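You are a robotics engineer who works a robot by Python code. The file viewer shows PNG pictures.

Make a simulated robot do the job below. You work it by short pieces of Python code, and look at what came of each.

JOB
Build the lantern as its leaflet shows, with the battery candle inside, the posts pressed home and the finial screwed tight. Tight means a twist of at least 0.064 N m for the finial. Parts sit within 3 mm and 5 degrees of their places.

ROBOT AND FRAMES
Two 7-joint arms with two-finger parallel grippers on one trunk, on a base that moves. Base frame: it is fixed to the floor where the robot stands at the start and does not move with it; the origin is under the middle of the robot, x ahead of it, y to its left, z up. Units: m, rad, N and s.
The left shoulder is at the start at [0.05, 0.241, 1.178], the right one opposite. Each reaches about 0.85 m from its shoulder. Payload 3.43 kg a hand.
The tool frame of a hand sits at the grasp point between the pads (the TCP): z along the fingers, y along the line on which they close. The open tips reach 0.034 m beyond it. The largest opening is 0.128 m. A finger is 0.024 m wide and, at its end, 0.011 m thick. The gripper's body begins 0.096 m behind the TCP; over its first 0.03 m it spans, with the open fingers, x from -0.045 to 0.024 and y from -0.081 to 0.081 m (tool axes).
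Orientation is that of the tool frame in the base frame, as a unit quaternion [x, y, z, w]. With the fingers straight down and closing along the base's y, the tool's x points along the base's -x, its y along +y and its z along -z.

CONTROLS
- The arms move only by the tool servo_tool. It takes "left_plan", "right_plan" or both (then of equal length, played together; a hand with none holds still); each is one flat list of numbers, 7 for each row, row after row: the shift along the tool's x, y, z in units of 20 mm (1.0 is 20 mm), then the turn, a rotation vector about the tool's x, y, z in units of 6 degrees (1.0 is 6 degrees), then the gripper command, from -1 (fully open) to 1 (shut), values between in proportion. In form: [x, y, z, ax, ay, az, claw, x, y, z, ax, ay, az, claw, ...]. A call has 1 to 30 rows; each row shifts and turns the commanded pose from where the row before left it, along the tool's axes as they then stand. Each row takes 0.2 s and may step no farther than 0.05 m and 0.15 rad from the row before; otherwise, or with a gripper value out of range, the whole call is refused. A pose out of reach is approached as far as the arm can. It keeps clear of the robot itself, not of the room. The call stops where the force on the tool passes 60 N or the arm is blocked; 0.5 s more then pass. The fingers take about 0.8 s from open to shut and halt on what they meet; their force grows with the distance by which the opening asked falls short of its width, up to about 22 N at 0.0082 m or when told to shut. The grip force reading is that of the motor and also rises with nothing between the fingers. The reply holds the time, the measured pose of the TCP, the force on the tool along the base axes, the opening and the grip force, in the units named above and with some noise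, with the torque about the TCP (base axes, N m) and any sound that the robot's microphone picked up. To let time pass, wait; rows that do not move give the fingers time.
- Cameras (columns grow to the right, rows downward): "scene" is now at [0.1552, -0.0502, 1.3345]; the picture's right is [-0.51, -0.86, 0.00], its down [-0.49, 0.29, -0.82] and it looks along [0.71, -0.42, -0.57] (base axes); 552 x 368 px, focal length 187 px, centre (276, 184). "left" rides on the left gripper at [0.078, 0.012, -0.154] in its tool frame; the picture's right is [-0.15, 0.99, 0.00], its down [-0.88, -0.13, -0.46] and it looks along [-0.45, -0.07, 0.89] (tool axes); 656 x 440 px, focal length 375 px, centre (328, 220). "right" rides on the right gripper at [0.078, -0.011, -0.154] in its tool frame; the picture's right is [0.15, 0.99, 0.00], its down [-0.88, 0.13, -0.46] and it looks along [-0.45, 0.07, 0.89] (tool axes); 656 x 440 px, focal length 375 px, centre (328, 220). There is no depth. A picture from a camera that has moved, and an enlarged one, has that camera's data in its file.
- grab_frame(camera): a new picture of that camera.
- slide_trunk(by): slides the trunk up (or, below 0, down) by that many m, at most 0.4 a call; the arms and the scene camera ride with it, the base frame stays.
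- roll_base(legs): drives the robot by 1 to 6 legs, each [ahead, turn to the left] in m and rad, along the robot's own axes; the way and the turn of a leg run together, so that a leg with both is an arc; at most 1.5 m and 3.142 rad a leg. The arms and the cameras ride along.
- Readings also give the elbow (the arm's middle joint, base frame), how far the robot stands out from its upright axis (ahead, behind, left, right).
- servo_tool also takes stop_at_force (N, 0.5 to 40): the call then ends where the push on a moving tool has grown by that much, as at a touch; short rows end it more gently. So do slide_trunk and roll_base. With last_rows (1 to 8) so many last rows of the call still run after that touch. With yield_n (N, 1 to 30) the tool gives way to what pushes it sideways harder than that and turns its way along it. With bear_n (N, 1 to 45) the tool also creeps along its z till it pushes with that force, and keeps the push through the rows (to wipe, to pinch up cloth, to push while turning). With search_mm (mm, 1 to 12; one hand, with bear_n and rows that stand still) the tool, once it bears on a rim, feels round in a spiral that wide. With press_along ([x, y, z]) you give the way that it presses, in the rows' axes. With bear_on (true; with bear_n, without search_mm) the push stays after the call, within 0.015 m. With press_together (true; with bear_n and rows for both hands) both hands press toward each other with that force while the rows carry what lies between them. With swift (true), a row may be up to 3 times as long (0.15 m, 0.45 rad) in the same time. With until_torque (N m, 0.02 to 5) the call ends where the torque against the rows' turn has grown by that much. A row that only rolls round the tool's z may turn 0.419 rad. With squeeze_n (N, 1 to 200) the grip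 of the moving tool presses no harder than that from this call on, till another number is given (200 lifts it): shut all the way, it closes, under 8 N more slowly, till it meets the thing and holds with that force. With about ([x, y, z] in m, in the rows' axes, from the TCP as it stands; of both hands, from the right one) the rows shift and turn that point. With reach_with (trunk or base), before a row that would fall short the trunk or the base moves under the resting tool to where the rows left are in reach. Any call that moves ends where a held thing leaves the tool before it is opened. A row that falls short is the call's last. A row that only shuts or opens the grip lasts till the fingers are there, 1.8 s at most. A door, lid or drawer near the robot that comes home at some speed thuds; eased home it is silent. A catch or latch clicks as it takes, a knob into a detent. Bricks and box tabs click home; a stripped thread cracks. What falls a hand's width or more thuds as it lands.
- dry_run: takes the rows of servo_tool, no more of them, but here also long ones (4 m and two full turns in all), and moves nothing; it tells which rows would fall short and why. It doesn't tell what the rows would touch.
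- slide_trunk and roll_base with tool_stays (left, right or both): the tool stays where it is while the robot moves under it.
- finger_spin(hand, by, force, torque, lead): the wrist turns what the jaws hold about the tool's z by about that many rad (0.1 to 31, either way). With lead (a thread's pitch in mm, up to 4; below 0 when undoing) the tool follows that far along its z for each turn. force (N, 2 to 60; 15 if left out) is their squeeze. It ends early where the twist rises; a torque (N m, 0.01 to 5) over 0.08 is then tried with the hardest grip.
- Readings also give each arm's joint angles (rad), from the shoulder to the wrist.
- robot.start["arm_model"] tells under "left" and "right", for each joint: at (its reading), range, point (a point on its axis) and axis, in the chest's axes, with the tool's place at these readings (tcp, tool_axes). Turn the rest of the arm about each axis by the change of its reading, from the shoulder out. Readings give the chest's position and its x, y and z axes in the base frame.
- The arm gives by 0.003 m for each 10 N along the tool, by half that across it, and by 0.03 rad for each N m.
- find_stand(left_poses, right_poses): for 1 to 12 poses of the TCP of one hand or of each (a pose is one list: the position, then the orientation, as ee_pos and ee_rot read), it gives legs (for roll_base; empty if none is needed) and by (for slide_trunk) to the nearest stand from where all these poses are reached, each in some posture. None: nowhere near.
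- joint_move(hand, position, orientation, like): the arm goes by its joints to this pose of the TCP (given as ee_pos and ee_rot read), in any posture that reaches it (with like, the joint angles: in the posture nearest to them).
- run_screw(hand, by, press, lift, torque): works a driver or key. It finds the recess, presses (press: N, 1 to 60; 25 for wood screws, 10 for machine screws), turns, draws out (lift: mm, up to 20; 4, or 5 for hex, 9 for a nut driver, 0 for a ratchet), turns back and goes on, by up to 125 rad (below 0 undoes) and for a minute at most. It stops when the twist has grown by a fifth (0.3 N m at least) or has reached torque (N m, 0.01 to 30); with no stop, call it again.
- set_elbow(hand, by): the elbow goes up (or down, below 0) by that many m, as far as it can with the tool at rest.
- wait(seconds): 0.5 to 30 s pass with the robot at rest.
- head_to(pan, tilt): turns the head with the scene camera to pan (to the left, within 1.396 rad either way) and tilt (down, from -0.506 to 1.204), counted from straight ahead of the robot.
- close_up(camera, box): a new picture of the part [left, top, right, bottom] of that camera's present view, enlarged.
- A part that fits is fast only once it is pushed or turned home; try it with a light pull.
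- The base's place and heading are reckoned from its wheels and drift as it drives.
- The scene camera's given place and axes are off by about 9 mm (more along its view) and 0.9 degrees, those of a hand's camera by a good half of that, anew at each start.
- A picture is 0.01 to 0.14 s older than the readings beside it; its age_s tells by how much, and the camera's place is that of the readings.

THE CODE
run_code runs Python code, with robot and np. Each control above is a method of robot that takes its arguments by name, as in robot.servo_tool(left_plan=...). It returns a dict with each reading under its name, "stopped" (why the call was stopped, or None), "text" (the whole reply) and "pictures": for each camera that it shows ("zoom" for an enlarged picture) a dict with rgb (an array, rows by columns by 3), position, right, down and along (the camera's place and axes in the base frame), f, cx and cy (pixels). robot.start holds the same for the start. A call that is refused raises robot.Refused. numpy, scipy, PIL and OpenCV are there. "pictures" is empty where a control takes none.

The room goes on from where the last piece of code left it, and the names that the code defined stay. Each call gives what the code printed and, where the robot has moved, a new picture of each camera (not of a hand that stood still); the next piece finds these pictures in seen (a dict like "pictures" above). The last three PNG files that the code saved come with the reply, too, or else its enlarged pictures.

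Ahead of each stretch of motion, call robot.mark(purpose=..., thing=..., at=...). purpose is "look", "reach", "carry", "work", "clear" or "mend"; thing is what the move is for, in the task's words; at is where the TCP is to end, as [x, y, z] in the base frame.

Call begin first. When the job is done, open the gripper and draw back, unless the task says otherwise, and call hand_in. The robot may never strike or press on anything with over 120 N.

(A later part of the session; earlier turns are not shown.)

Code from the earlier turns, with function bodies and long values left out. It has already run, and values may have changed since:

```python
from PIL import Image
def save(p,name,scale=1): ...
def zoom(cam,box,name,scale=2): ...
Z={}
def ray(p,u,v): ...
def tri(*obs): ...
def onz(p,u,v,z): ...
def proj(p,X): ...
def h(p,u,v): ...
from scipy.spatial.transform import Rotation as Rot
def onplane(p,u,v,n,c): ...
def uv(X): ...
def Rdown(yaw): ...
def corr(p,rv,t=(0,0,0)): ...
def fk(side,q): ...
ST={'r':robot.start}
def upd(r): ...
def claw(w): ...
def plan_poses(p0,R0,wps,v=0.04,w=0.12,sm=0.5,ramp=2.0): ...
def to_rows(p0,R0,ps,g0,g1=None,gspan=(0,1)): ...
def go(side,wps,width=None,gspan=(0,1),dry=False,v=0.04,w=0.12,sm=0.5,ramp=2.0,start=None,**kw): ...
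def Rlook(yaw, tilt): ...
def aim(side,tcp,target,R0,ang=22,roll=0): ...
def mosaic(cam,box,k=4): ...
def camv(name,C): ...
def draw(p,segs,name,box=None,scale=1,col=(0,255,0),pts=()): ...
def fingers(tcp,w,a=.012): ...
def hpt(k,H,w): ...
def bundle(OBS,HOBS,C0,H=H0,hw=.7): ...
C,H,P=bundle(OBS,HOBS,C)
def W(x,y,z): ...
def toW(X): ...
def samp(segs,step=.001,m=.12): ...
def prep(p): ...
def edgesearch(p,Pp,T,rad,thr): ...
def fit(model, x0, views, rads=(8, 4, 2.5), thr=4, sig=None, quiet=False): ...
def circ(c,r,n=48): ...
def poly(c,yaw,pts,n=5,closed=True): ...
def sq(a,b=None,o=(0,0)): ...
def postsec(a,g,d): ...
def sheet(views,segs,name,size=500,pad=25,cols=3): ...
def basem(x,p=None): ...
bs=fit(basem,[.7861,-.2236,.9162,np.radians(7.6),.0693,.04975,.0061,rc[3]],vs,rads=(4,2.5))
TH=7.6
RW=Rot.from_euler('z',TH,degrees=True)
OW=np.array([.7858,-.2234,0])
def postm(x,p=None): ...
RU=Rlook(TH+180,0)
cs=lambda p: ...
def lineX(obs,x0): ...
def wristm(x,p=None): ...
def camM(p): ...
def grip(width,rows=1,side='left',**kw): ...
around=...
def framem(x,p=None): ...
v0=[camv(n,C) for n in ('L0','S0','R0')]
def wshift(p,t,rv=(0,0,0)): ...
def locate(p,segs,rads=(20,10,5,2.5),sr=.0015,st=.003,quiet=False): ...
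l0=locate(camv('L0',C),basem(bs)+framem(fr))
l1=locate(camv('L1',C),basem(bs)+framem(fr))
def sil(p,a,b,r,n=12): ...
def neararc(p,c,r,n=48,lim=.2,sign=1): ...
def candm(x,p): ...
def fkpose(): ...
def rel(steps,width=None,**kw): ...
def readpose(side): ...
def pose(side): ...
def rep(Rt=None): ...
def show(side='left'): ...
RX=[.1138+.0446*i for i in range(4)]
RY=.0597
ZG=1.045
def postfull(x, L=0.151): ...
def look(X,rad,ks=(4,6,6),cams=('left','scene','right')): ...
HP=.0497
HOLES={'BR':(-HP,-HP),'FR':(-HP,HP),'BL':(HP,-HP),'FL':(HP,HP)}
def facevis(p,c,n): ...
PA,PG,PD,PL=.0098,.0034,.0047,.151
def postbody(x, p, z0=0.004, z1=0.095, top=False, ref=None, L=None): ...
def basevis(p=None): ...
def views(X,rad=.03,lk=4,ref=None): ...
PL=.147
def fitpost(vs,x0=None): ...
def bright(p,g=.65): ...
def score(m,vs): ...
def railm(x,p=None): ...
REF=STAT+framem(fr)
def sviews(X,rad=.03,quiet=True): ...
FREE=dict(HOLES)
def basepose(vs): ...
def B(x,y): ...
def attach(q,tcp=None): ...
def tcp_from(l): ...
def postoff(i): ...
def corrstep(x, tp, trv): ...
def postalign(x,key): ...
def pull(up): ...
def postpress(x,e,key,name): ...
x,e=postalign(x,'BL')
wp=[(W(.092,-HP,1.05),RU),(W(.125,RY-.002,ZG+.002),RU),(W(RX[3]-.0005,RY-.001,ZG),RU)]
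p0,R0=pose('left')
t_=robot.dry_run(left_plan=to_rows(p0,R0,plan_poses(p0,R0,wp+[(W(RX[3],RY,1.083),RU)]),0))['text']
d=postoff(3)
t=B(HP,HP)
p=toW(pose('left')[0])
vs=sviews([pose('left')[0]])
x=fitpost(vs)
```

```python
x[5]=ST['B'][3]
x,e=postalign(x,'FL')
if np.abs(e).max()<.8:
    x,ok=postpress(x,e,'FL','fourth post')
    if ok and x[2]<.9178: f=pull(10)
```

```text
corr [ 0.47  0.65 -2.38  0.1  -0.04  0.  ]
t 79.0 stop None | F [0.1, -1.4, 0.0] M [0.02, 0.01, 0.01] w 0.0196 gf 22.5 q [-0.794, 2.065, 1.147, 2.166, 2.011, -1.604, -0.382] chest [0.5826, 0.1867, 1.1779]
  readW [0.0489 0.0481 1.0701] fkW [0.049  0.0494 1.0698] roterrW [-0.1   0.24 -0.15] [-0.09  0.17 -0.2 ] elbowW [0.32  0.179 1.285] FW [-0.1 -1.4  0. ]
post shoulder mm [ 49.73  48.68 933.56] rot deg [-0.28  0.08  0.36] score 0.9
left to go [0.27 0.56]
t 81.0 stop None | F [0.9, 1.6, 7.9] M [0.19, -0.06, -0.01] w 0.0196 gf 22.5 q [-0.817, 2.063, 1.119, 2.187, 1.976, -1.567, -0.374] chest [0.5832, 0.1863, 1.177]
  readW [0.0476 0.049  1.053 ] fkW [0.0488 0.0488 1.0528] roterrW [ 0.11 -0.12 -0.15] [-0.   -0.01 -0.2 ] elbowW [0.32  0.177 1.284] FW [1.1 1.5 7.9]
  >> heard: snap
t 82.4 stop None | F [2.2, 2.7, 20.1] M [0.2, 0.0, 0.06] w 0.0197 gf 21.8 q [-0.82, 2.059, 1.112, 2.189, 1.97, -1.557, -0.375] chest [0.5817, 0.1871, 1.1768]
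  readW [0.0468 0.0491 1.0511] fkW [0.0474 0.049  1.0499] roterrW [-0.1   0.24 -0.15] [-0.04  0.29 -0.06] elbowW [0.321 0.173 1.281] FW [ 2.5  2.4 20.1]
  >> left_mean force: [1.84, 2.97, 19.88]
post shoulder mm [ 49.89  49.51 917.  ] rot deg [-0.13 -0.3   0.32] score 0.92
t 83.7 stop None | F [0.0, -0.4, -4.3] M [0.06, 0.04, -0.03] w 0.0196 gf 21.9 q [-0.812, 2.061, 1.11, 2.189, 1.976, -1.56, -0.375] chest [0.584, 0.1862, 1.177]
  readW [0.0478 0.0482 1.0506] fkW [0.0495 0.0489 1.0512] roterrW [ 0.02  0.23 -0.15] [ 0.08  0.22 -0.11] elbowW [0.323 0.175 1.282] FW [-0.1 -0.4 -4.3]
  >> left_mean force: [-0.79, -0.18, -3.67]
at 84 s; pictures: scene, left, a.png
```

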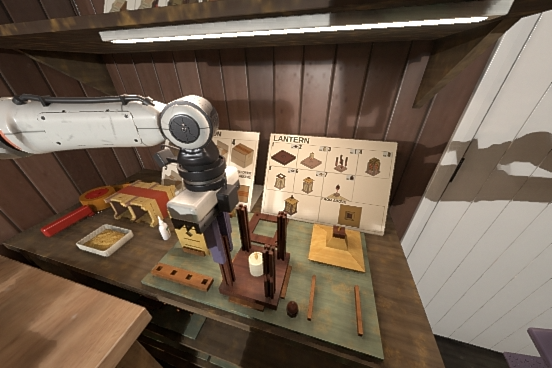

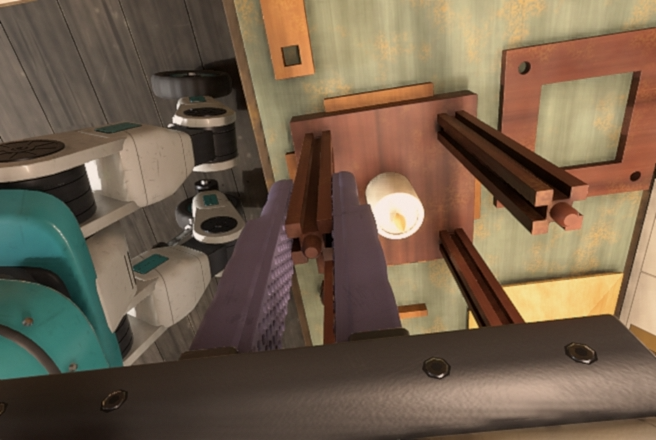

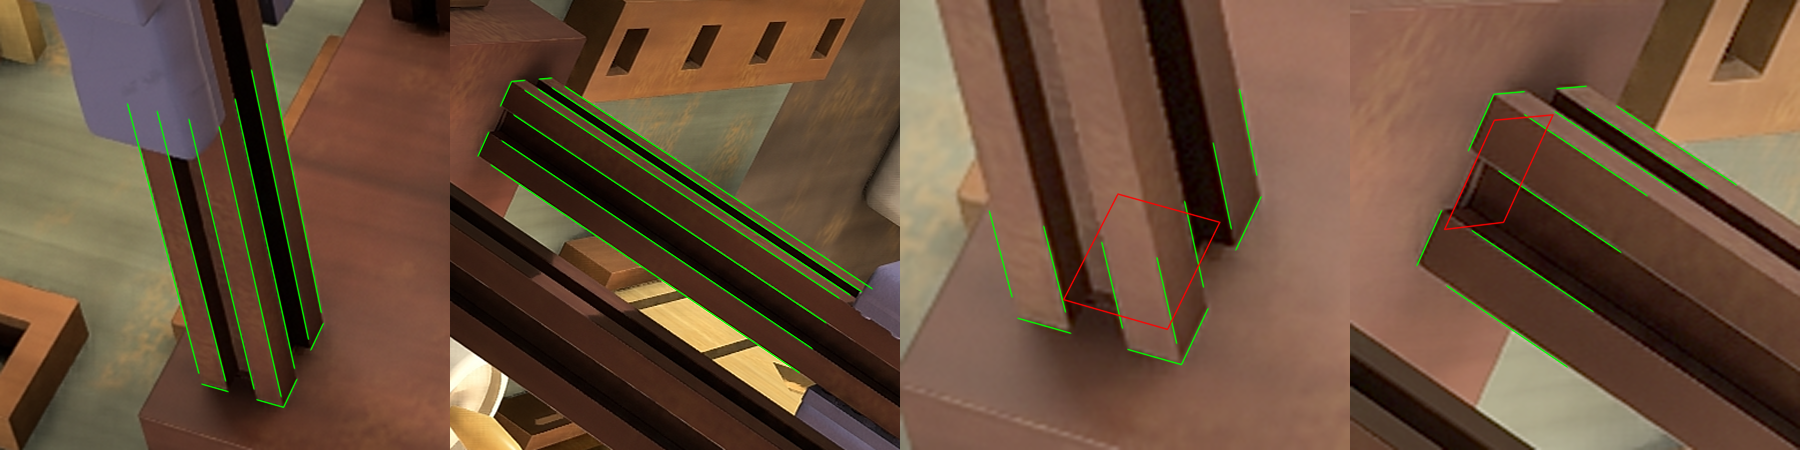

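```python
def panelm(x,p,dims=None,ref=None,parts=('top','side','bot'),zr=(.004,1)):
    # x: centre of the top edge (W), rotvec in W. Local X along the width, Y the normal.
    a,t,Hh=PAN if dims is None else dims
    c=W(*x[:3]);R=RW*Rot.from_rotvec(x[3:6]);r=x if ref is None else ref
    d=(RW*Rot.from_rotvec(r[3:6])).inv().apply(p['position']-W(*r[:3]));f=lambda v:c+R.apply(v);S=[]
    vx={s:s*d[0]>a+.005 for s in (-1,1)};vy={s:s*d[1]>t+.003 for s in (-1,1)};vz=d[2]>.01
    for sx in (-1,1):
        for sy in (-1,1):
            if (vx[sx] or vy[sy]) and 'side' in parts: S.append((f([sx*a,sy*t,-Hh+zr[0]]),f([sx*a,sy*t,min(0,-Hh+zr[1])]),16))
    for s in (-1,1):
        if 'top' in parts:
            if vz or vy[s]: S.append((f([-a,s*t,0]),f([a,s*t,0]),12))
            if vz or vx[s]: S.append((f([s*a,-t,0]),f([s*a,t,0]),3))
        if 'bot' in parts and vy[s]: S.append((f([-a+.002,s*t,-Hh]),f([a-.002,s*t,-Hh]),12))
    return S
v0r=[locate(p,REF+basevis(),rads=(3,2),sr=.0005,st=.0005,quiet=True) for p in v0[1:]]
PANS=[]
for i in range(4):
    c=toW((P['p%dl'%(i+1)]+P['p%dr'%(i+1)])/2)+[0,-.003,0];x0=np.r_[c,0,0,0,.044,.0028]
    vv=[l0,l1]+v0r if i<3 else v0r
    x=fit(lambda x,p:panelm(x,p,(x[6],x[7],.146),x0,('top','side')),x0,vv,rads=(8,4,2),sig=[.01]*3+[.02]*3+[.002,.001]);PANS.append(x);print((x[:3]*1e3).round(2),np.degrees(x[3:6]).round(2),(x[6:]*1e3).round(2))
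x=PANS[0]
sheet([l1]+v0r,lambda p:panelm(x,p,(x[6],x[7],.146)),'a.png',650)
Z['st4']=zoom('scene',[300,140,392,201],'b.png')
```

```text
fit [(41, 62, 0.26), (32, 62, 0.17), (71, 78, 0.53), (76, 78, 0.19)]
[ 199.05  -20.16 1043.58] [-0.02  0.01 -0.07] [44.08  3.01]
fit [(38, 62, 0.18), (30, 62, 0.71), (68, 78, 0.16), (74, 78, 0.44)]
[ 198.87  -75.97 1043.5 ] [-0.   -0.04  0.04] [44.19  2.95]
fit [(31, 62, 0.33), (25, 62, 0.52), (70, 78, 0.6), (77, 78, 0.33)]
[ 198.54 -131.44 1043.77] [ 0.02 -0.14 -0.02] [43.96  2.98]
fit [(71, 78, 0.12), (77, 78, 0.1)]
[ 198.38 -186.97 1044.1 ] [-0.11 -0.15 -0.04] [44.41  2.71]
at 84 s; pictures: a.png, b.png
```

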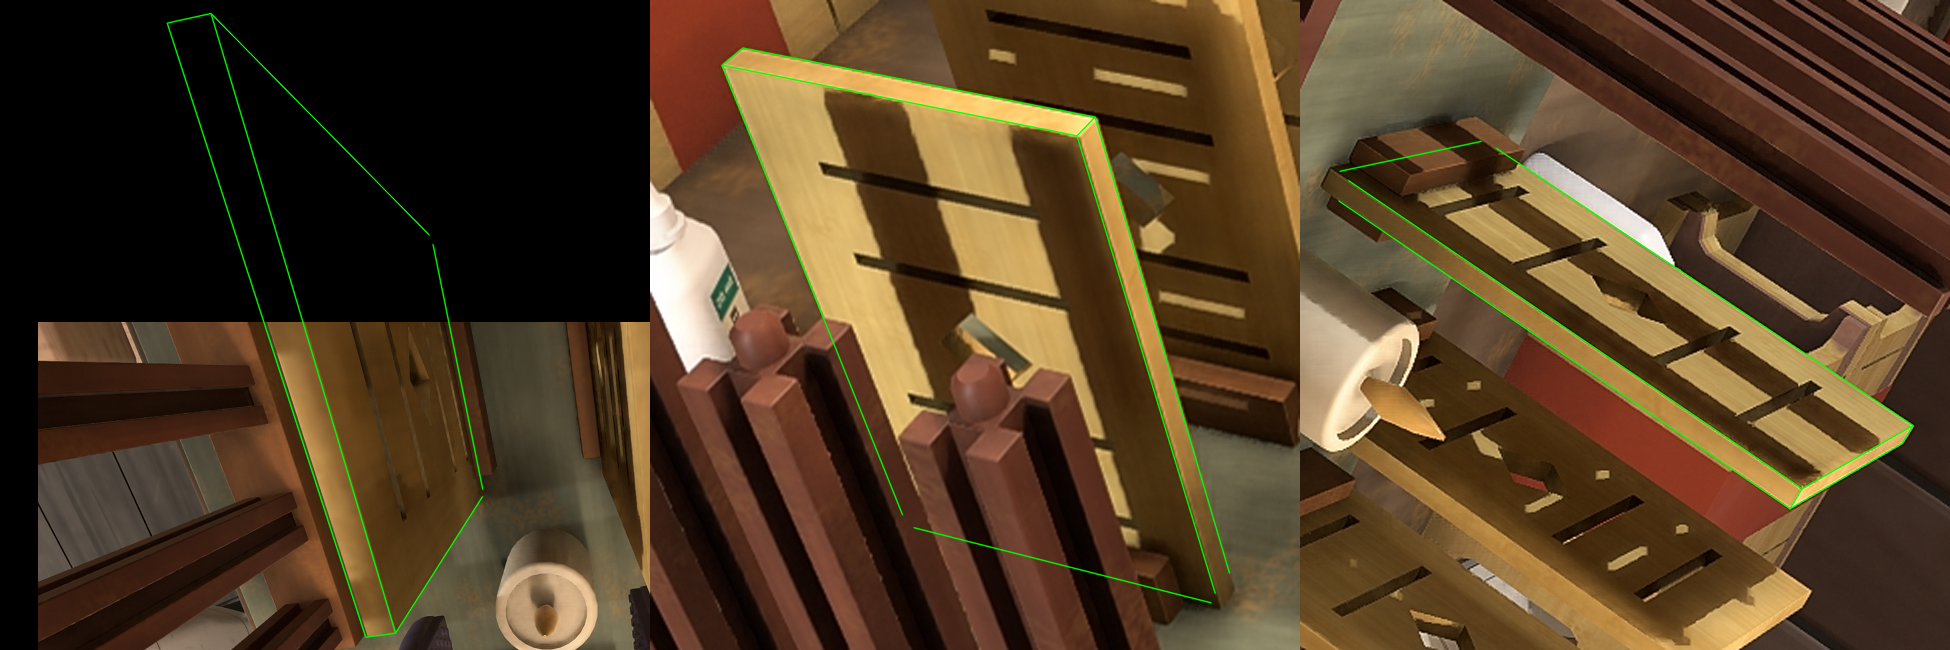

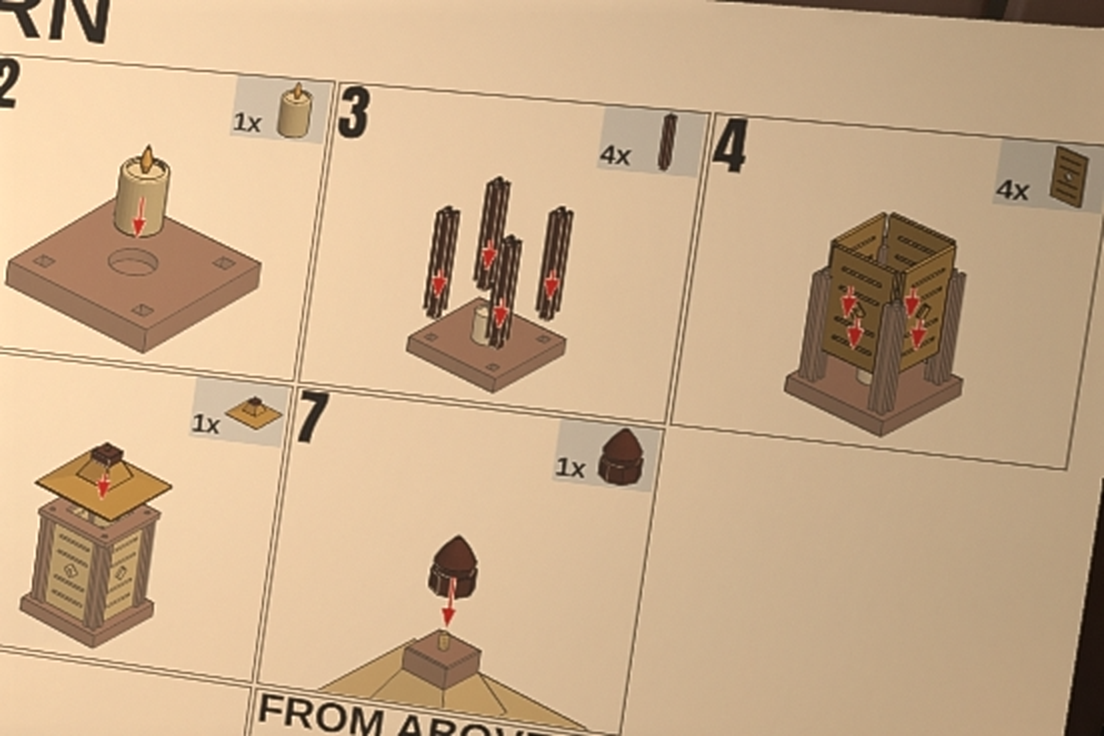

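```python
PAN=(.0441,.003,.147)
def boxpts(lo,hi,st=.006):
    g=np.meshgrid(*[np.linspace(a,b,max(2,int((b-a)/st)+2)) for a,b in zip(lo,hi)],indexing='ij');Q=np.stack(g,-1).reshape(-1,3)
    return Q[(np.isclose(Q,lo)|np.isclose(Q,hi)).any(1)]
a_=np.linspace(0,2*np.pi,24,endpoint=False)
sph=np.array([[np.cos(a)*np.cos(b),np.sin(a)*np.cos(b),np.sin(b)] for a in a_ for b in np.linspace(-1.57,1.57,13)])
HANDP={'body':np.r_[boxpts([-.025,-.078,-.142],[.025,.078,-.094]),boxpts([-.046,-.017,-.14],[-.02,.017,-.098])],
 'flange':np.array([[.036*np.cos(a),.036*np.sin(a),z] for a in a_ for z in np.linspace(-.2,-.14,7)]),
 'cam':boxpts([.064,-.012,-.195],[.108,.04,-.143]),'wrist':sph*.043+[0,0,-.236]}
OB={'shelf':([-.42,-.45,1.405],[.9,-.036,1.432]),'lamp':([-.31,-.115,1.386],[.34,-.066,1.406]),'board':([-.28,-.225,.87],[.28,.095,.8956]),'base':([-.07,-.07,.89],[.07,.07,.9166]),
 'rack':([.09,.045,.89],[.27,.075,.911]),'leaflet':([-.45,-.45,.87],[.5,-.235,.93]),'leaflet2':([-.45,-.45,.93],[.5,-.26,1.0]),'leaflet3':([-.45,-.45,1.0],[.5,-.30,1.15]),'stuff':([.29,-.2,.87],[.7,-.02,.985])}
for k,(a,b) in HOLES.items(): OB['post'+k]=([a-.01,b-.01,.9],[a+.01,b+.01,1.064]);OB['pin'+k]=([a-.004,b-.004,1.06],[a+.004,b+.004,1.0725])
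for i,x in enumerate(PANS): OB['pan%d'%i]=([x[0]-.044,x[1]-.003,.896],[x[0]+.044,x[1]+.003,1.0436]);OB['slot%d'%i]=([x[0]-.036,x[1]-.012,.89],[x[0]+.036,x[1]+.012,.913])
def clear(ps,width,held=None,skip=(),lim=.02):
    parts=dict(HANDP);w=width/2
    parts['fing']=np.concatenate([boxpts([-.012,a,z0],[.012,b,z1],.004) for a,b,z0,z1 in [(w,w+.011,0,.034),(-w-.011,-w,0,.034),(w,w+.018,-.095,0),(-w-.018,-w,-.095,0)]])
    if held is not None: parts['held']=held
    out={}
    for i,(p,R) in enumerate(ps):
        for n,Q in parts.items():
            X=toW(p+R.apply(Q))
            for o,(lo,hi) in OB.items():
                if o in skip or (n,o) in skip: continue
                d=np.linalg.norm(np.maximum(0,np.maximum(np.array(lo)-X,X-np.array(hi))),axis=1).min()
                if d<lim and d<out.get((n,o),(9,))[0]: out[(n,o)]=(d,i)
    print('  clear:',[(k,round(v[0]*1e3,1),v[1]) for k,v in sorted(out.items(),key=lambda kv:kv[1])])
def fine(p0,R0,wp,**kw):
    ps=[(p0,R0)]+plan_poses(p0,R0,wp,**kw);o=[]
    for (a,Ra),(b,Rb) in zip(ps[:-1],ps[1:]):
        for t in (.33,.67,1): o.append((a+(b-a)*t,Ra*Rot.from_rotvec((Ra.inv()*Rb).as_rotvec()*t)))
    return o
def ptcp(top,yaw,G):
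    # TCP pose for a panel whose top centre is at top (W), turned by yaw (deg); G=(tilt,dx,dz)
    Rz=Rot.from_euler('z',yaw,degrees=True);return W(*(np.array(top)+Rz.apply([G[1],0,G[2]]))),Rlook(TH+180+yaw,G[0])
def pheld(G):
    p,R=ptcp([0,0,0],0,G);return R.inv().apply(OW+RW.apply(boxpts([-.044,-.003,-.147],[.044,.003,0],.005))-p)
def dry(wp,start=None):
    p0,R0=pose('left');t=robot.dry_run(left_plan=to_rows(p0,R0,wp,0))['text'];print('  dry:',t);return t.startswith('every')
G1=(20,.008,.006);GB=(65,.0057,.0072)
c=PANS[0][:3];p0,R0=pose('left')
w1=[(W(.09,HP,1.06),RU),ptcp(c+[-.04,.012,.05],0,G1),ptcp(c+[-.01,0,.04],0,G1),ptcp(c,0,G1)]
clear(fine(p0,R0,w1,sm=.4),.045)
w2=[ptcp(c+[0,0,.035],0,G1),ptcp([.17,.05,1.12],0,G1),ptcp([.12,.05,1.232],0,G1),ptcp([0,.05,1.232],0,G1),ptcp([0,.05,1.214],0,G1),ptcp([0,.05,1.064],0,G1)]
clear(fine(*w1[-1],w2,sm=.3),.006,pheld(G1),skip=('pan0','slot0'));dry(w1+w2)
c=PANS[1][:3]
w3=[ptcp([0,.05,1.115],0,G1),ptcp(c+[0,0,.05],0,GB),ptcp(c,0,GB)]
w4=[ptcp(c+[0,0,.04],0,GB),ptcp([.12,-.05,1.228],0,GB),ptcp([0,-.05,1.228],0,GB),ptcp([0,-.05,1.214],0,GB),ptcp([0,-.05,1.064],0,GB)]
clear(fine(*w2[-1],w3,sm=.3),.03,skip=('pan0',));clear(fine(*w3[-1],w4,sm=.3),.006,pheld(GB),skip=('pan0','pan1','slot1'));dry(w1+w2+w3+w4)
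for i,X_ in ((2,-.05),(3,.05)):
    c=PANS[i][:3]
    w5=[ptcp(c+[0,0,.04],0,G1),ptcp(c,0,G1)]
    w6=[ptcp(c+[0,0,.03],0,G1),ptcp([.17,.01,1.08],35,G1),ptcp([.11,.02,1.232],80,G1),ptcp([X_,0,1.232],90,G1),ptcp([X_,0,1.214],90,G1),ptcp([X_,0,1.064],90,G1)]
    clear(fine(*w5[-1],w6,sm=.3),.006,pheld(G1),skip=('pan0','pan1','pan2','pan3'));dry(w5+w6)
print('box top',toW(tri((v0[1],236,279),(v0[2],1325,436))[0]))
```

```text
clear: [(('fing', 'pan0'), np.float64(9.9), 12), (('fing', 'postFL'), np.float64(11.1), 3), (('fing', 'pan1'), np.float64(12.5), 23), (('fing', 'pinFL'), np.float64(17.3), 3)]
  clear: [(('held', 'postFL'), np.float64(0.0), 33), (('held', 'postFR'), np.float64(0.0), 33), (('held', 'base'), np.float64(0.4), 47), (('held', 'pinFL'), np.float64(1.2), 32), (('held', 'pinFR'), np.float64(1.7), 35), (('held', 'board'), np.float64(4.1), 0), (('fing', 'postFL'), np.float64(19.9), 47)]
  dry: every row is in reach
  clear: [(('fing', 'pinFL'), np.float64(8.6), 12), (('fing', 'pan1'), np.float64(11.9), 31), (('fing', 'postFL'), np.float64(16.1), 13), (('fing', 'pan2'), np.float64(19.5), 35)]
  clear: [(('held', 'pinBL'), np.float64(0.0), 28), (('held', 'postBL'), np.float64(0.0), 30), (('held', 'postBR'), np.float64(0.0), 30), (('held', 'base'), np.float64(0.4), 44), (('held', 'pinBR'), np.float64(1.7), 32), (('fing', 'pinBL'), np.float64(3.9), 44), (('held', 'board'), np.float64(4.0), 0), (('fing', 'postBL'), np.float64(8.9), 44), (('fing', 'postBR'), np.float64(10.2), 44), (('wrist', 'lamp'), np.float64(11.3), 23), (('fing', 'pinBR'), np.float64(15.5), 43)]
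  dry: every row is in reach
  clear: [(('held', 'slot2'), np.float64(0.0), 0), (('held', 'postBR'), np.float64(0.0), 54), (('held', 'postFR'), np.float64(0.0), 54), (('held', 'base'), np.float64(0.4), 68), (('held', 'pinFR'), np.float64(1.6), 54), (('held', 'pinBR'), np.float64(1.7), 56), (('held', 'board'), np.float64(4.3), 0), (('held', 'pinFL'), np.float64(12.5), 45), (('held', 'slot1'), np.float64(15.3), 8), (('held', 'slot0'), np.float64(17.4), 13), (('held', 'pinBL'), np.float64(18.7), 45), (('fing', 'postFR'), np.float64(19.9), 68)]
  dry: every row is in reach
  clear: [(('held', 'slot3'), np.float64(0.0), 0), (('held', 'postBL'), np.float64(0.0), 48), (('held', 'postFL'), np.float64(0.0), 48), (('held', 'base'), np.float64(0.4), 62), (('held', 'pinFL'), np.float64(1.5), 47), (('held', 'pinBL'), np.float64(1.7), 50), (('held', 'board'), np.float64(4.6), 0), (('held', 'slot2'), np.float64(14.9), 7), (('held', 'slot1'), np.float64(16.8), 11), (('held', 'slot0'), np.float64(18.3), 15), (('fing', 'postFL'), np.float64(19.9), 62)]
  dry: every row is in reach
box top [ 0.3681 -0.0669  0.9356]
at 84 s; pictures: scene
```

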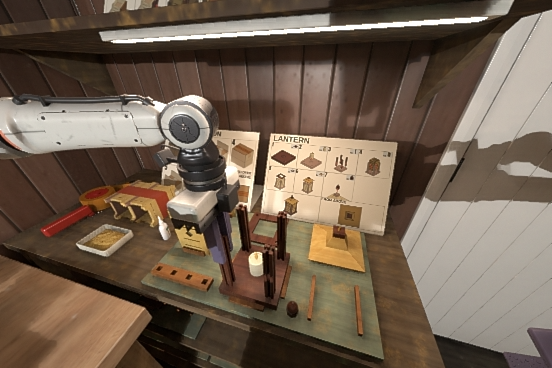

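```python
FREE.pop('FL')
rel([(0,0,-2)]);rep()
robot.mark(purpose='clear',thing='fourth post',at=list(W(.09,HP,1.06)))
grip(.038)
c=PANS[0][:3]+[-.001,0,0]
robot.mark(purpose='reach',thing='first panel',at=list(ptcp(c,0,G1)[0]))
w1=[(W(.088,HP,1.06),RU),ptcp(c+[-.045,.012,.05],0,G1),ptcp(c+[-.01,0,.035],0,G1),ptcp(c,0,G1)]
clear(fine(*pose('left'),w1,sm=.4,v=.035),.034)
go('left',w1,width=.03,gspan=(.4,1),sm=.4,v=.035);rep(w1[-1][1])
def multifit(m,x0,vs,offs,rads,sig):
    best=None
    for o in offs:
        x=fit(m,np.array(x0)+np.r_[o,np.zeros(len(x0)-len(o))],vs,rads=rads,sig=sig,quiet=True);sc=score(lambda p:m(x,p),vs)
        if best is None or sc>best[0]: best=(sc,x)
    return best[1],best[0]
def paneloff(i,Rt):
    x0=PANS[i][:6];l=attach(around('left',[W(*(x0[:3]+d)) for d in ([.044,0,0],[-.044,0,0],[0,0,-.07])],.015,4))
    m=lambda x,p:panelm(x,p,None,x0,('top','side'))
    x,sc=multifit(m,x0,[l],[(a,b) for a in (-.002,0,.002) for b in (-.0015,0,.0015)],(10,5,2.5),[.005,.005,.001,.01,.01,.01])
    d=(x[:3]-x0[:3])*1e3;print('panel seen from the hand, minus its known place',d.round(2),'rot',np.degrees(x[3:]).round(2),'score',round(sc,2),'from TCP',((x[:3]-toW(pose('left')[0]))*1e3).round(2))
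    sheet([l],m(x,l)+fingers(pose('left'),ST['r']['left_gripper_width']+.0014,.0114),'b.png',800);return x
xp=paneloff(0,w1[-1][1])
# the standing posts
def lant(x,p,tops=True,keys=None):
    S=[];Rz=Rot.from_euler('z',x[3])
    for k in keys or HOLES:
        c=np.array(x[:3])+Rz.apply([*HOLES[k],.0004]);r=np.r_[HOLES[k],.917]
        S+=postbody(np.r_[c,0,0,x[3]],p,z1=.143,ref=r)
    return S+poly(W(*x[:3]),RW*Rz,sq(bs[4]),24)
vs=sviews([W(a,b,1.07) for a,b in HOLES.values()]);b=basepose(vs)
TOPS={}
for k in HOLES:
    x0=np.r_[B(*HOLES[k]),.917,0,0,b[3]]
    m=lambda x,p:postbody(x,p,z1=.143,ref=x0[:3])+(poly(W(*x[:3])+(RW*Rot.from_rotvec(x[3:6])).apply([0,0,x[6]]),RW*Rot.from_rotvec(x[3:6]),postsec(PA,PG,PD),2) if p['cam']=='scene' else [])
    x=fit(m,np.r_[x0,PL],vs,rads=(3,2),quiet=True);TOPS[k]=x[:3]+Rot.from_rotvec(x[3:6]).apply([0,0,x[6]]);print(k,(x[:3]*1e3).round(2),np.degrees(x[3:6]).round(2),'top',(TOPS[k]*1e3).round(2),'nominal',(x0[:2]*1e3).round(2))
sheet(vs,lambda p:lant(b,p),'a.png',800);
```

```text
t 84.2 stop None | F [0.0, -0.6, -0.9] M [0.03, 0.01, 0.0] w 0.0196 gf 21.8 q [-0.813, 2.059, 1.108, 2.192, 1.972, -1.557, -0.375] chest [0.5823, 0.1867, 1.1776]
  readW [0.0484 0.0486 1.0513] fkW [0.0481 0.0495 1.0508] roterrW [-0.09  0.35 -0.15] [-0.04  0.26 -0.14] elbowW [0.323 0.174 1.283] FW [-0.1 -0.6 -0.9]
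t 84.9 stop None | F [-0.3, -0.4, -0.1] M [0.02, 0.04, 0.0] w 0.0374 gf 0.1 q [-0.813, 2.066, 1.108, 2.19, 1.974, -1.56, -0.372] chest [0.582, 0.1864, 1.1776]
  clear: [(('fing', 'postFL'), np.float64(6.2), 4), (('fing', 'pan0'), np.float64(11.1), 19), (('fing', 'pinFL'), np.float64(12.5), 3), (('fing', 'pan1'), np.float64(17.9), 26)]
t 87.2 stop None | F [-0.5, -0.1, 0.0] M [0.0, 0.01, -0.06] w 0.0298 gf 0.1 q [-0.754, 1.632, 1.009, 1.728, 1.981, -1.665, -1.129] chest [0.5821, 0.1864, 1.1776]
  readW [ 0.2068 -0.0206  1.049 ] fkW [ 0.2067 -0.0203  1.0489] roterrW [-0.38  0.23  0.04] [-0.37  0.19  0.02] elbowW [0.381 0.258 1.198] FW [-0.5 -0.   0. ]
panel seen from the hand, minus its known place [-1.59 -0.06  0.84] rot [-0.01  0.18  0.03] score 0.67 from TCP [-9.22  0.09 -4.48]
fit [(81, 96, 0.21), (67, 96, 0.29)]
base [  0.64  -0.41 916.38] [-0.29]
BR [-49.37 -49.87 917.08] [-0.09 -0.13 -0.4 ] top [ -49.7   -49.65 1065.81] nominal [-49.31 -49.86]
FR [-48.94  49.63 916.92] [-0.02 -0.1  -0.11] top [ -49.2    49.7  1065.73] nominal [-48.81  49.54]
BL [ 50.15 -50.29 917.15] [-0.1  -0.16 -0.33] top [  49.74  -50.03 1064.26] nominal [ 50.09 -50.36]
FL [ 50.57  49.21 917.04] [-0.04 -0.11  0.14] top [  50.28   49.31 1065.94] nominal [50.59 49.04]
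at 87 s; pictures: scene, left, b.png, a.png
```

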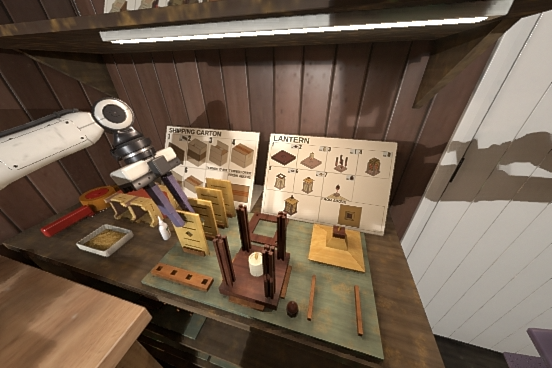

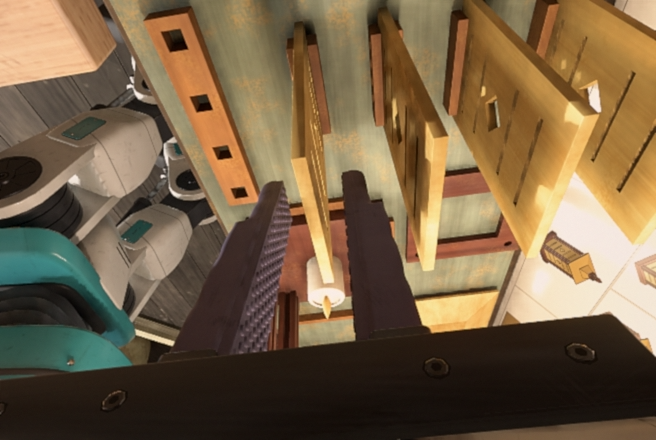

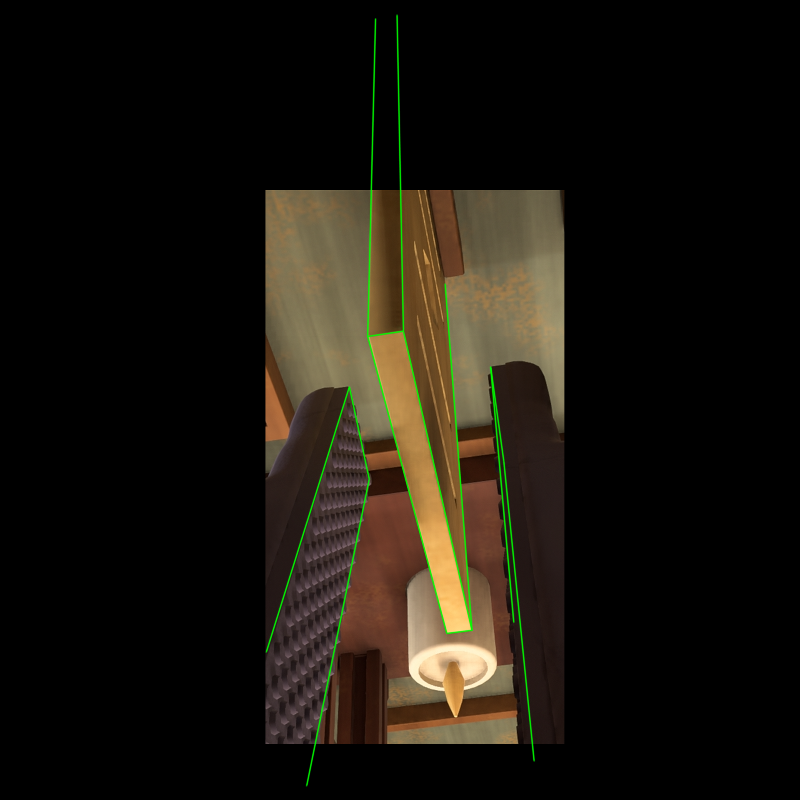

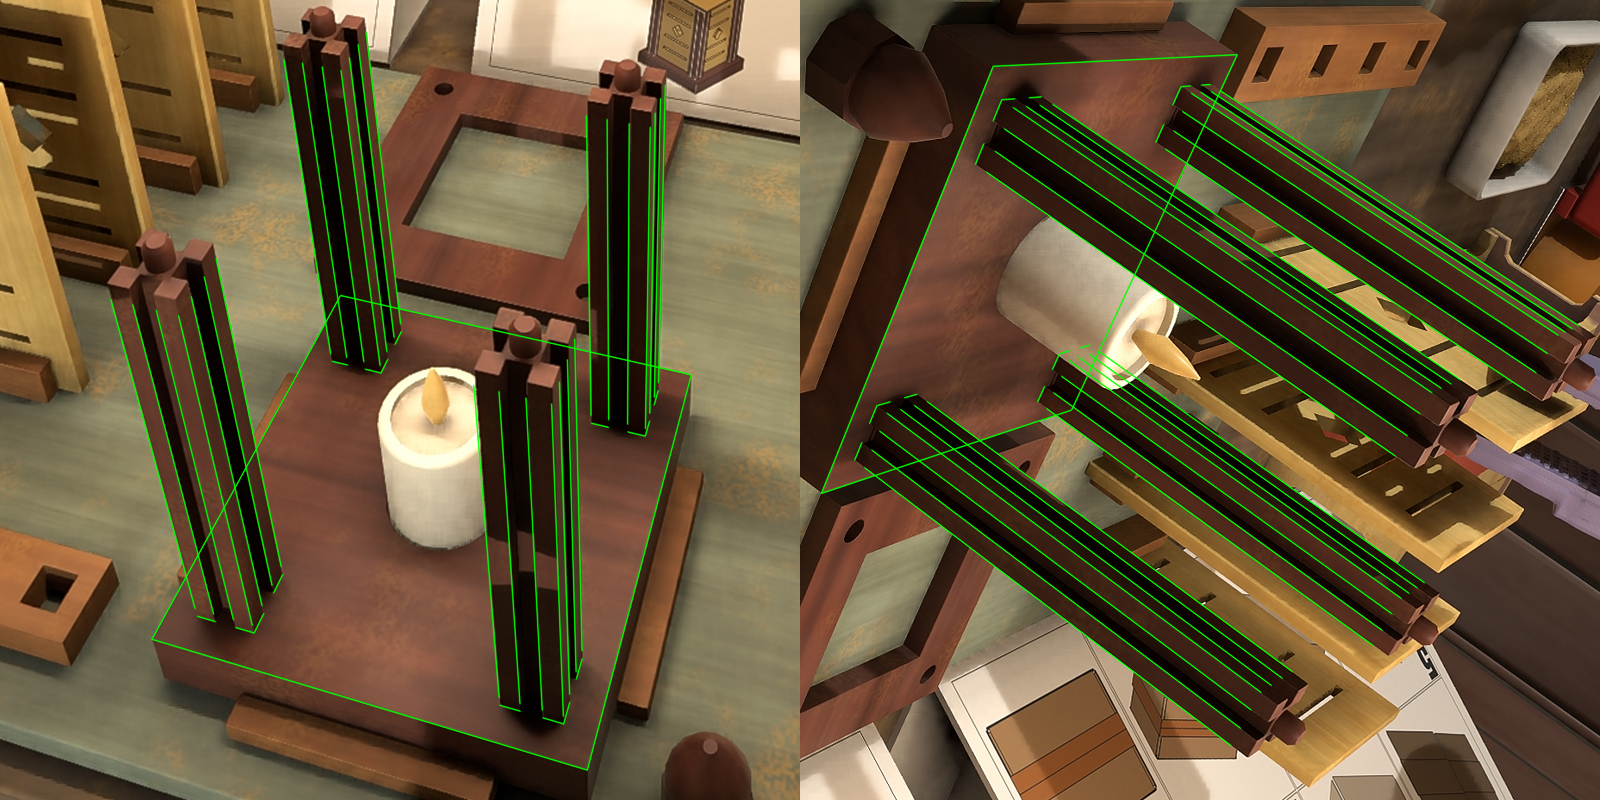

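```python
PL=.1488;PAN=(.0441,.003,.148);ZT=1.0658
for k,(a,b_) in HOLES.items(): OB['post'+k]=([a-.01,b_-.01,.9],[a+.01,b_+.01,ZT]);OB['pin'+k]=([a-.004,b_-.004,1.06],[a+.004,b_+.004,1.074])
grip(0);rep(w1[-1][1])
assert .004<ST['r']['left_gripper_width']<.0075
t=(TOPS['FR']+TOPS['FL'])/2
robot.mark(purpose='carry',thing='first panel',at=list(ptcp([*t[:2],1.0646],0,G1)[0]))
w2=[ptcp(c+[0,0,.04],0,G1),ptcp([.165,.045,1.13],0,G1),ptcp([.12,.05,1.238],0,G1),ptcp([t[0]+.012,t[1],1.237],0,G1),ptcp([t[0]-.001,t[1],1.227],0,G1)]
clear(fine(*pose('left'),w2,sm=.3),.006,pheld(G1),skip=('pan0',))
go('left',w2,sm=.3);rep(w2[-1][1]);OB.pop('pan0')
def pviews():
    p=pose('left')[0];return sviews([W(a,b,z) for a,b in HOLES.values() for z in (1.07,min(p[2],1.2))],rad=.02)
def pbot(x): return x[:3]+Rot.from_rotvec(x[3:6]).apply([0,0,-PAN[2]])
def fitpanel(vs,yaw,G,x0=None,span=.002,zr=(.004,.125)):
    Rz=Rot.from_euler('z',yaw,degrees=True)
    if x0 is None: x0=np.r_[toW(pose('left')[0])-Rz.apply([G[1],0,G[2]])+[0,0,-PAN[2]],0,0,0]
    def full(x):
        R=Rot.from_rotvec(x[3:6])*Rz;return np.r_[x[:3]+R.apply([0,0,PAN[2]]),R.as_rotvec()]
    ref=full(np.array(x0));m=lambda x,p:panelm(full(x),p,None,ref,('side','bot'),zr)
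    x,sc=multifit(m,x0,vs,[(a,b) for a in (-span,0,span) for b in (-span,0,span)],(6,3,2),[.005]*3+[.02]*3)
    print('panel foot mm',(x[:3]*1e3).round(2),'rot',np.degrees(x[3:]).round(2),'score',round(sc,2))
    tops=[(a,b,(255,0,0)) for k in HOLES for a,b,_ in poly(W(*TOPS[k][:2],ZT),RW*Rot.from_euler('z',ST['B'][3]),postsec(PA,PG,PD))]
    rows=[sheet(vs,lambda p:m(x,p),None,640)]
    ims=[]
    for s in (-1,1):
        e=x[:3]+Rz.apply([s*.047,0,0]);k=min(TOPS,key=lambda k:np.linalg.norm(TOPS[k][:2]-e[:2]));R=Rot.from_rotvec(x[3:6])*Rz
        S=[(a,b,(255,0,0)) for a,b,_ in poly(W(*TOPS[k][:2],ZT),RW*Rot.from_euler('z',ST['B'][3]),postsec(PA,PG,PD))]
        z0=max(0,ZT-x[2])
        S+=[(W(*(x[:3]+R.apply([s*PAN[0],y,z0]))),W(*(x[:3]+R.apply([s*PAN[0],y,z0+.015])))) for y in (-.003,.003)]
        ims.append(sheet(vs,S,None,320,pad=10))
    Image.fromarray(np.concatenate(rows+[np.concatenate(ims,1)])).save('a.png');return x
vs=pviews();x=fitpanel(vs,0,G1);print('target',t*1e3)
```

```text
t 87.9 stop None | F [-0.6, -1.3, 0.0] M [0.06, 0.01, 0.0] w 0.005 gf 22.0 q [-0.754, 1.632, 1.009, 1.728, 1.981, -1.667, -1.129] chest [0.5821, 0.1865, 1.1776]
  readW [ 0.2069 -0.0204  1.0491] fkW [ 0.2069 -0.0198  1.0488] roterrW [-0.38  0.23  0.04] [-0.27  0.14 -0.02] elbowW [0.381 0.258 1.198] FW [-0.8 -1.2  0. ]
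  >> left_mean force: [-0.14, 0.09, 0.11]
  clear: [(('held', 'slot0'), np.float64(0.0), 0), (('held', 'board'), np.float64(3.2), 0), (('held', 'pinFR'), np.float64(6.1), 35), (('held', 'pinFL'), np.float64(6.4), 35), (('held', 'postFR'), np.float64(14.2), 35), (('held', 'postFL'), np.float64(14.2), 35)]
t 90.8 stop None | F [0.2, 0.0, -0.9] M [-0.02, 0.0, -0.02] w 0.005 gf 22.3 q [-0.614, 2.124, 1.321, 1.82, 2.389, -1.688, -0.468] chest [0.5828, 0.1856, 1.178]
  readW [0.0071 0.0465 1.2343] fkW [0.0074 0.0464 1.2335] roterrW [ 0.29 -0.06  0.03] [ 0.34 -0.09  0.14] elbowW [0.315 0.195 1.323] FW [ 0.2 -0.  -0.9]
panel foot mm [   0.69   48.25 1078.63] rot [ 0.21 -0.48  0.1 ] score 0.88
target [   0.5365   49.501  1065.8345]
at 91 s; pictures: scene, left, a.png
```

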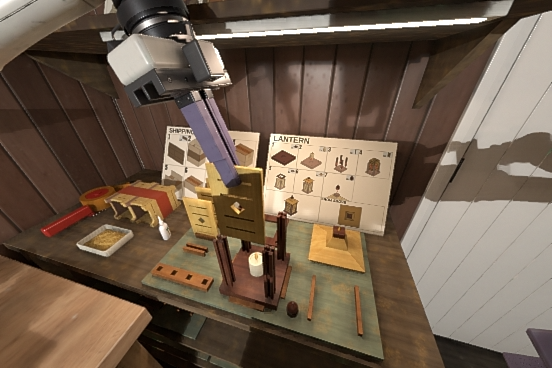

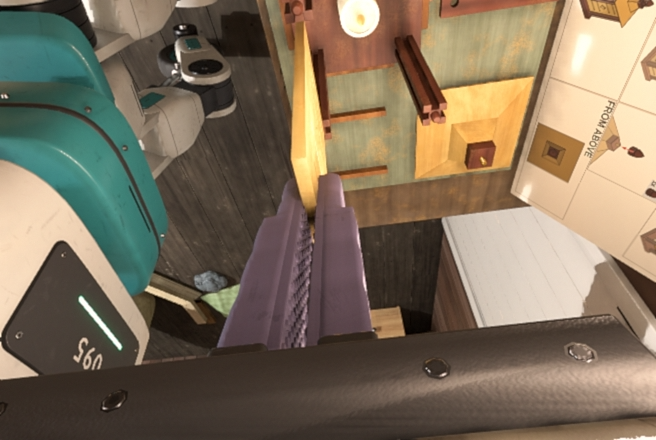

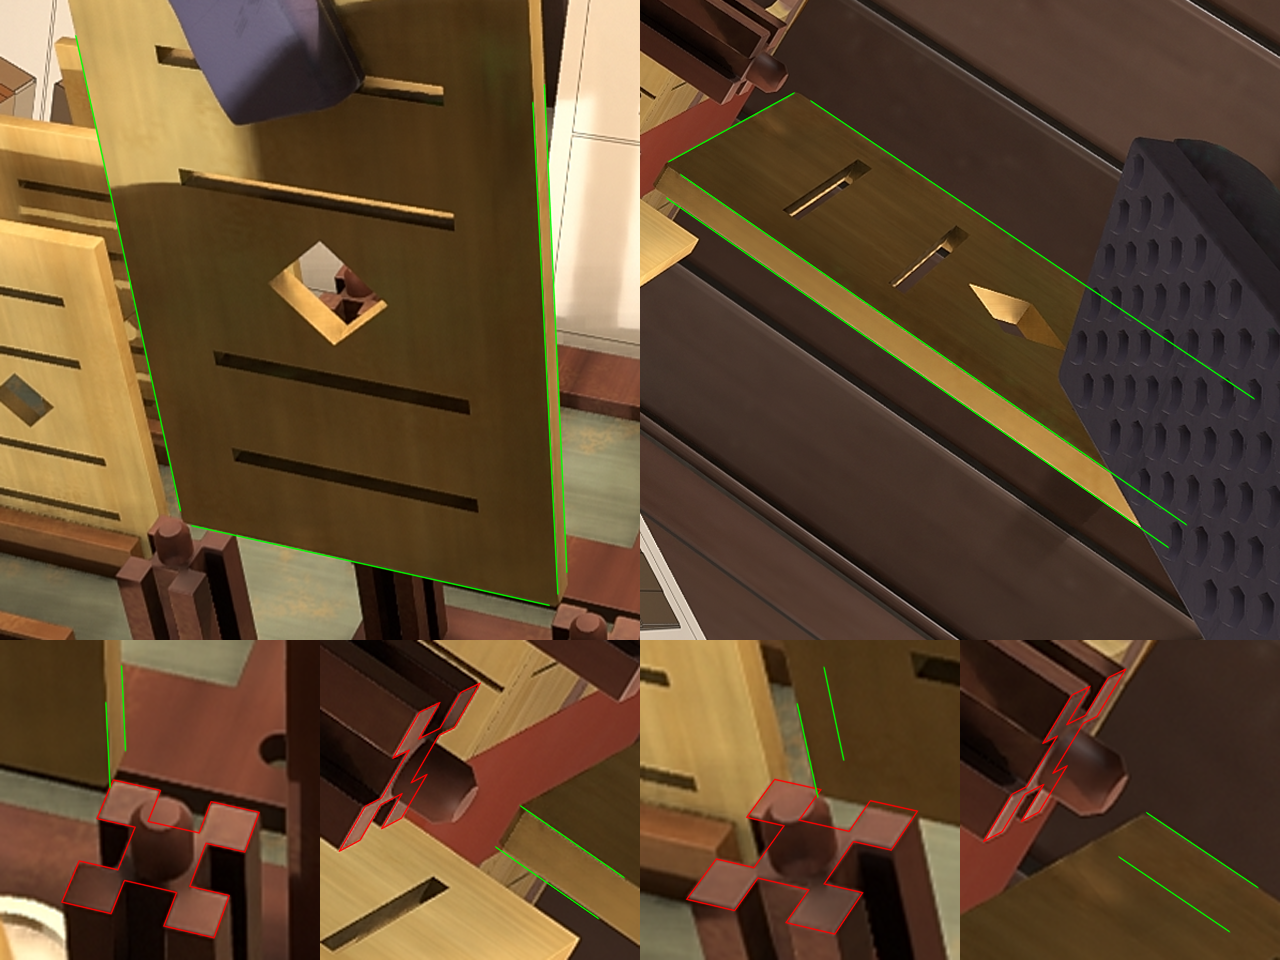

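```python
TRV=np.radians([-.06,-.12,-.25])
def panalign(x,t,yaw,G,z=ZT+.002):
    s=corrstep(x,[*t[:2],z],TRV);print('corr',s.round(2))
    a=s*.75;a[2]=s[2]*.3;b=s*.25;b[2]=s[2]*.45;c_=np.zeros(6);c_[2]=s[2]*.25
    rel([a,b,c_],stop_at_force=4);rep(Rlook(TH+180+yaw,G[0]))
    vs=pviews();x=fitpanel(vs,yaw,G,np.r_[t[:2],z,TRV],span=.001);print('left to go',((t[:2]-x[:2])*1e3).round(2),np.degrees(TRV-x[3:]).round(2));return x,vs
x,vs=panalign(x,t,0,G1)
def topsm(): return [s for k in HOLES for s in poly(W(*TOPS[k][:2],ZT),RW*Rot.from_euler('z',ST['B'][3]),postsec(PA,PG,PD),3)]
def lcheck(x,yaw):
    l=attach(around('left',[W(*TOPS[k]) for k in TOPS]+[W(*x[:3])+[0,0,.1]],.02,6))
    best=None
    for dx in (-.002,0,.002):
        for dy in (-.002,0,.002):
            q=locate(wshift(l,RW.apply([dx,dy,0])),topsm(),rads=(10,5,3),sr=.002,quiet=True);sc=score(lambda p:topsm(),[q])
            if best is None or sc>best[0]: best=(sc,q)
    l=best[1];Rz=Rot.from_euler('z',yaw,degrees=True);R=Rot.from_rotvec(x[3:6])*Rz;xf=np.r_[x[:3]+R.apply([0,0,PAN[2]]),R.as_rotvec()]
    print('hand cam score',round(best[0],2),'TCP by vision',toW(tcp_from(l)[0]))
    draw(l,[s[:2] for s in panelm(xf,l)]+[(a,b,(255,0,0)) for a,b,_ in topsm()],'b.png');return l
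l=lcheck(x,0)
```

```text
corr [  0.81   1.94 -10.87  -0.27   0.36  -0.35]
t 91.8 stop None | F [-0.2, 0.3, -0.9] M [-0.02, -0.06, -0.02] w 0.005 gf 21.7 q [-0.618, 2.093, 1.314, 1.869, 2.374, -1.66, -0.475] chest [0.5828, 0.1856, 1.178]
  readW [0.009  0.0487 1.2215] fkW [0.0083 0.0492 1.2221] roterrW [-0.35  0.21 -0.44] [-0.33  0.27 -0.51] elbowW [0.319 0.197 1.316] FW [-0.2  0.3 -0.9]
panel foot mm [   0.55   49.35 1068.13] rot [-0.46 -0.08 -0.19] score 0.89
left to go [-0.01  0.15] [ 0.4  -0.04 -0.06]
hand cam score 0.47 TCP by vision [0.01   0.0503 1.2211]
at 92 s; pictures: scene, left, a.png, b.png
```

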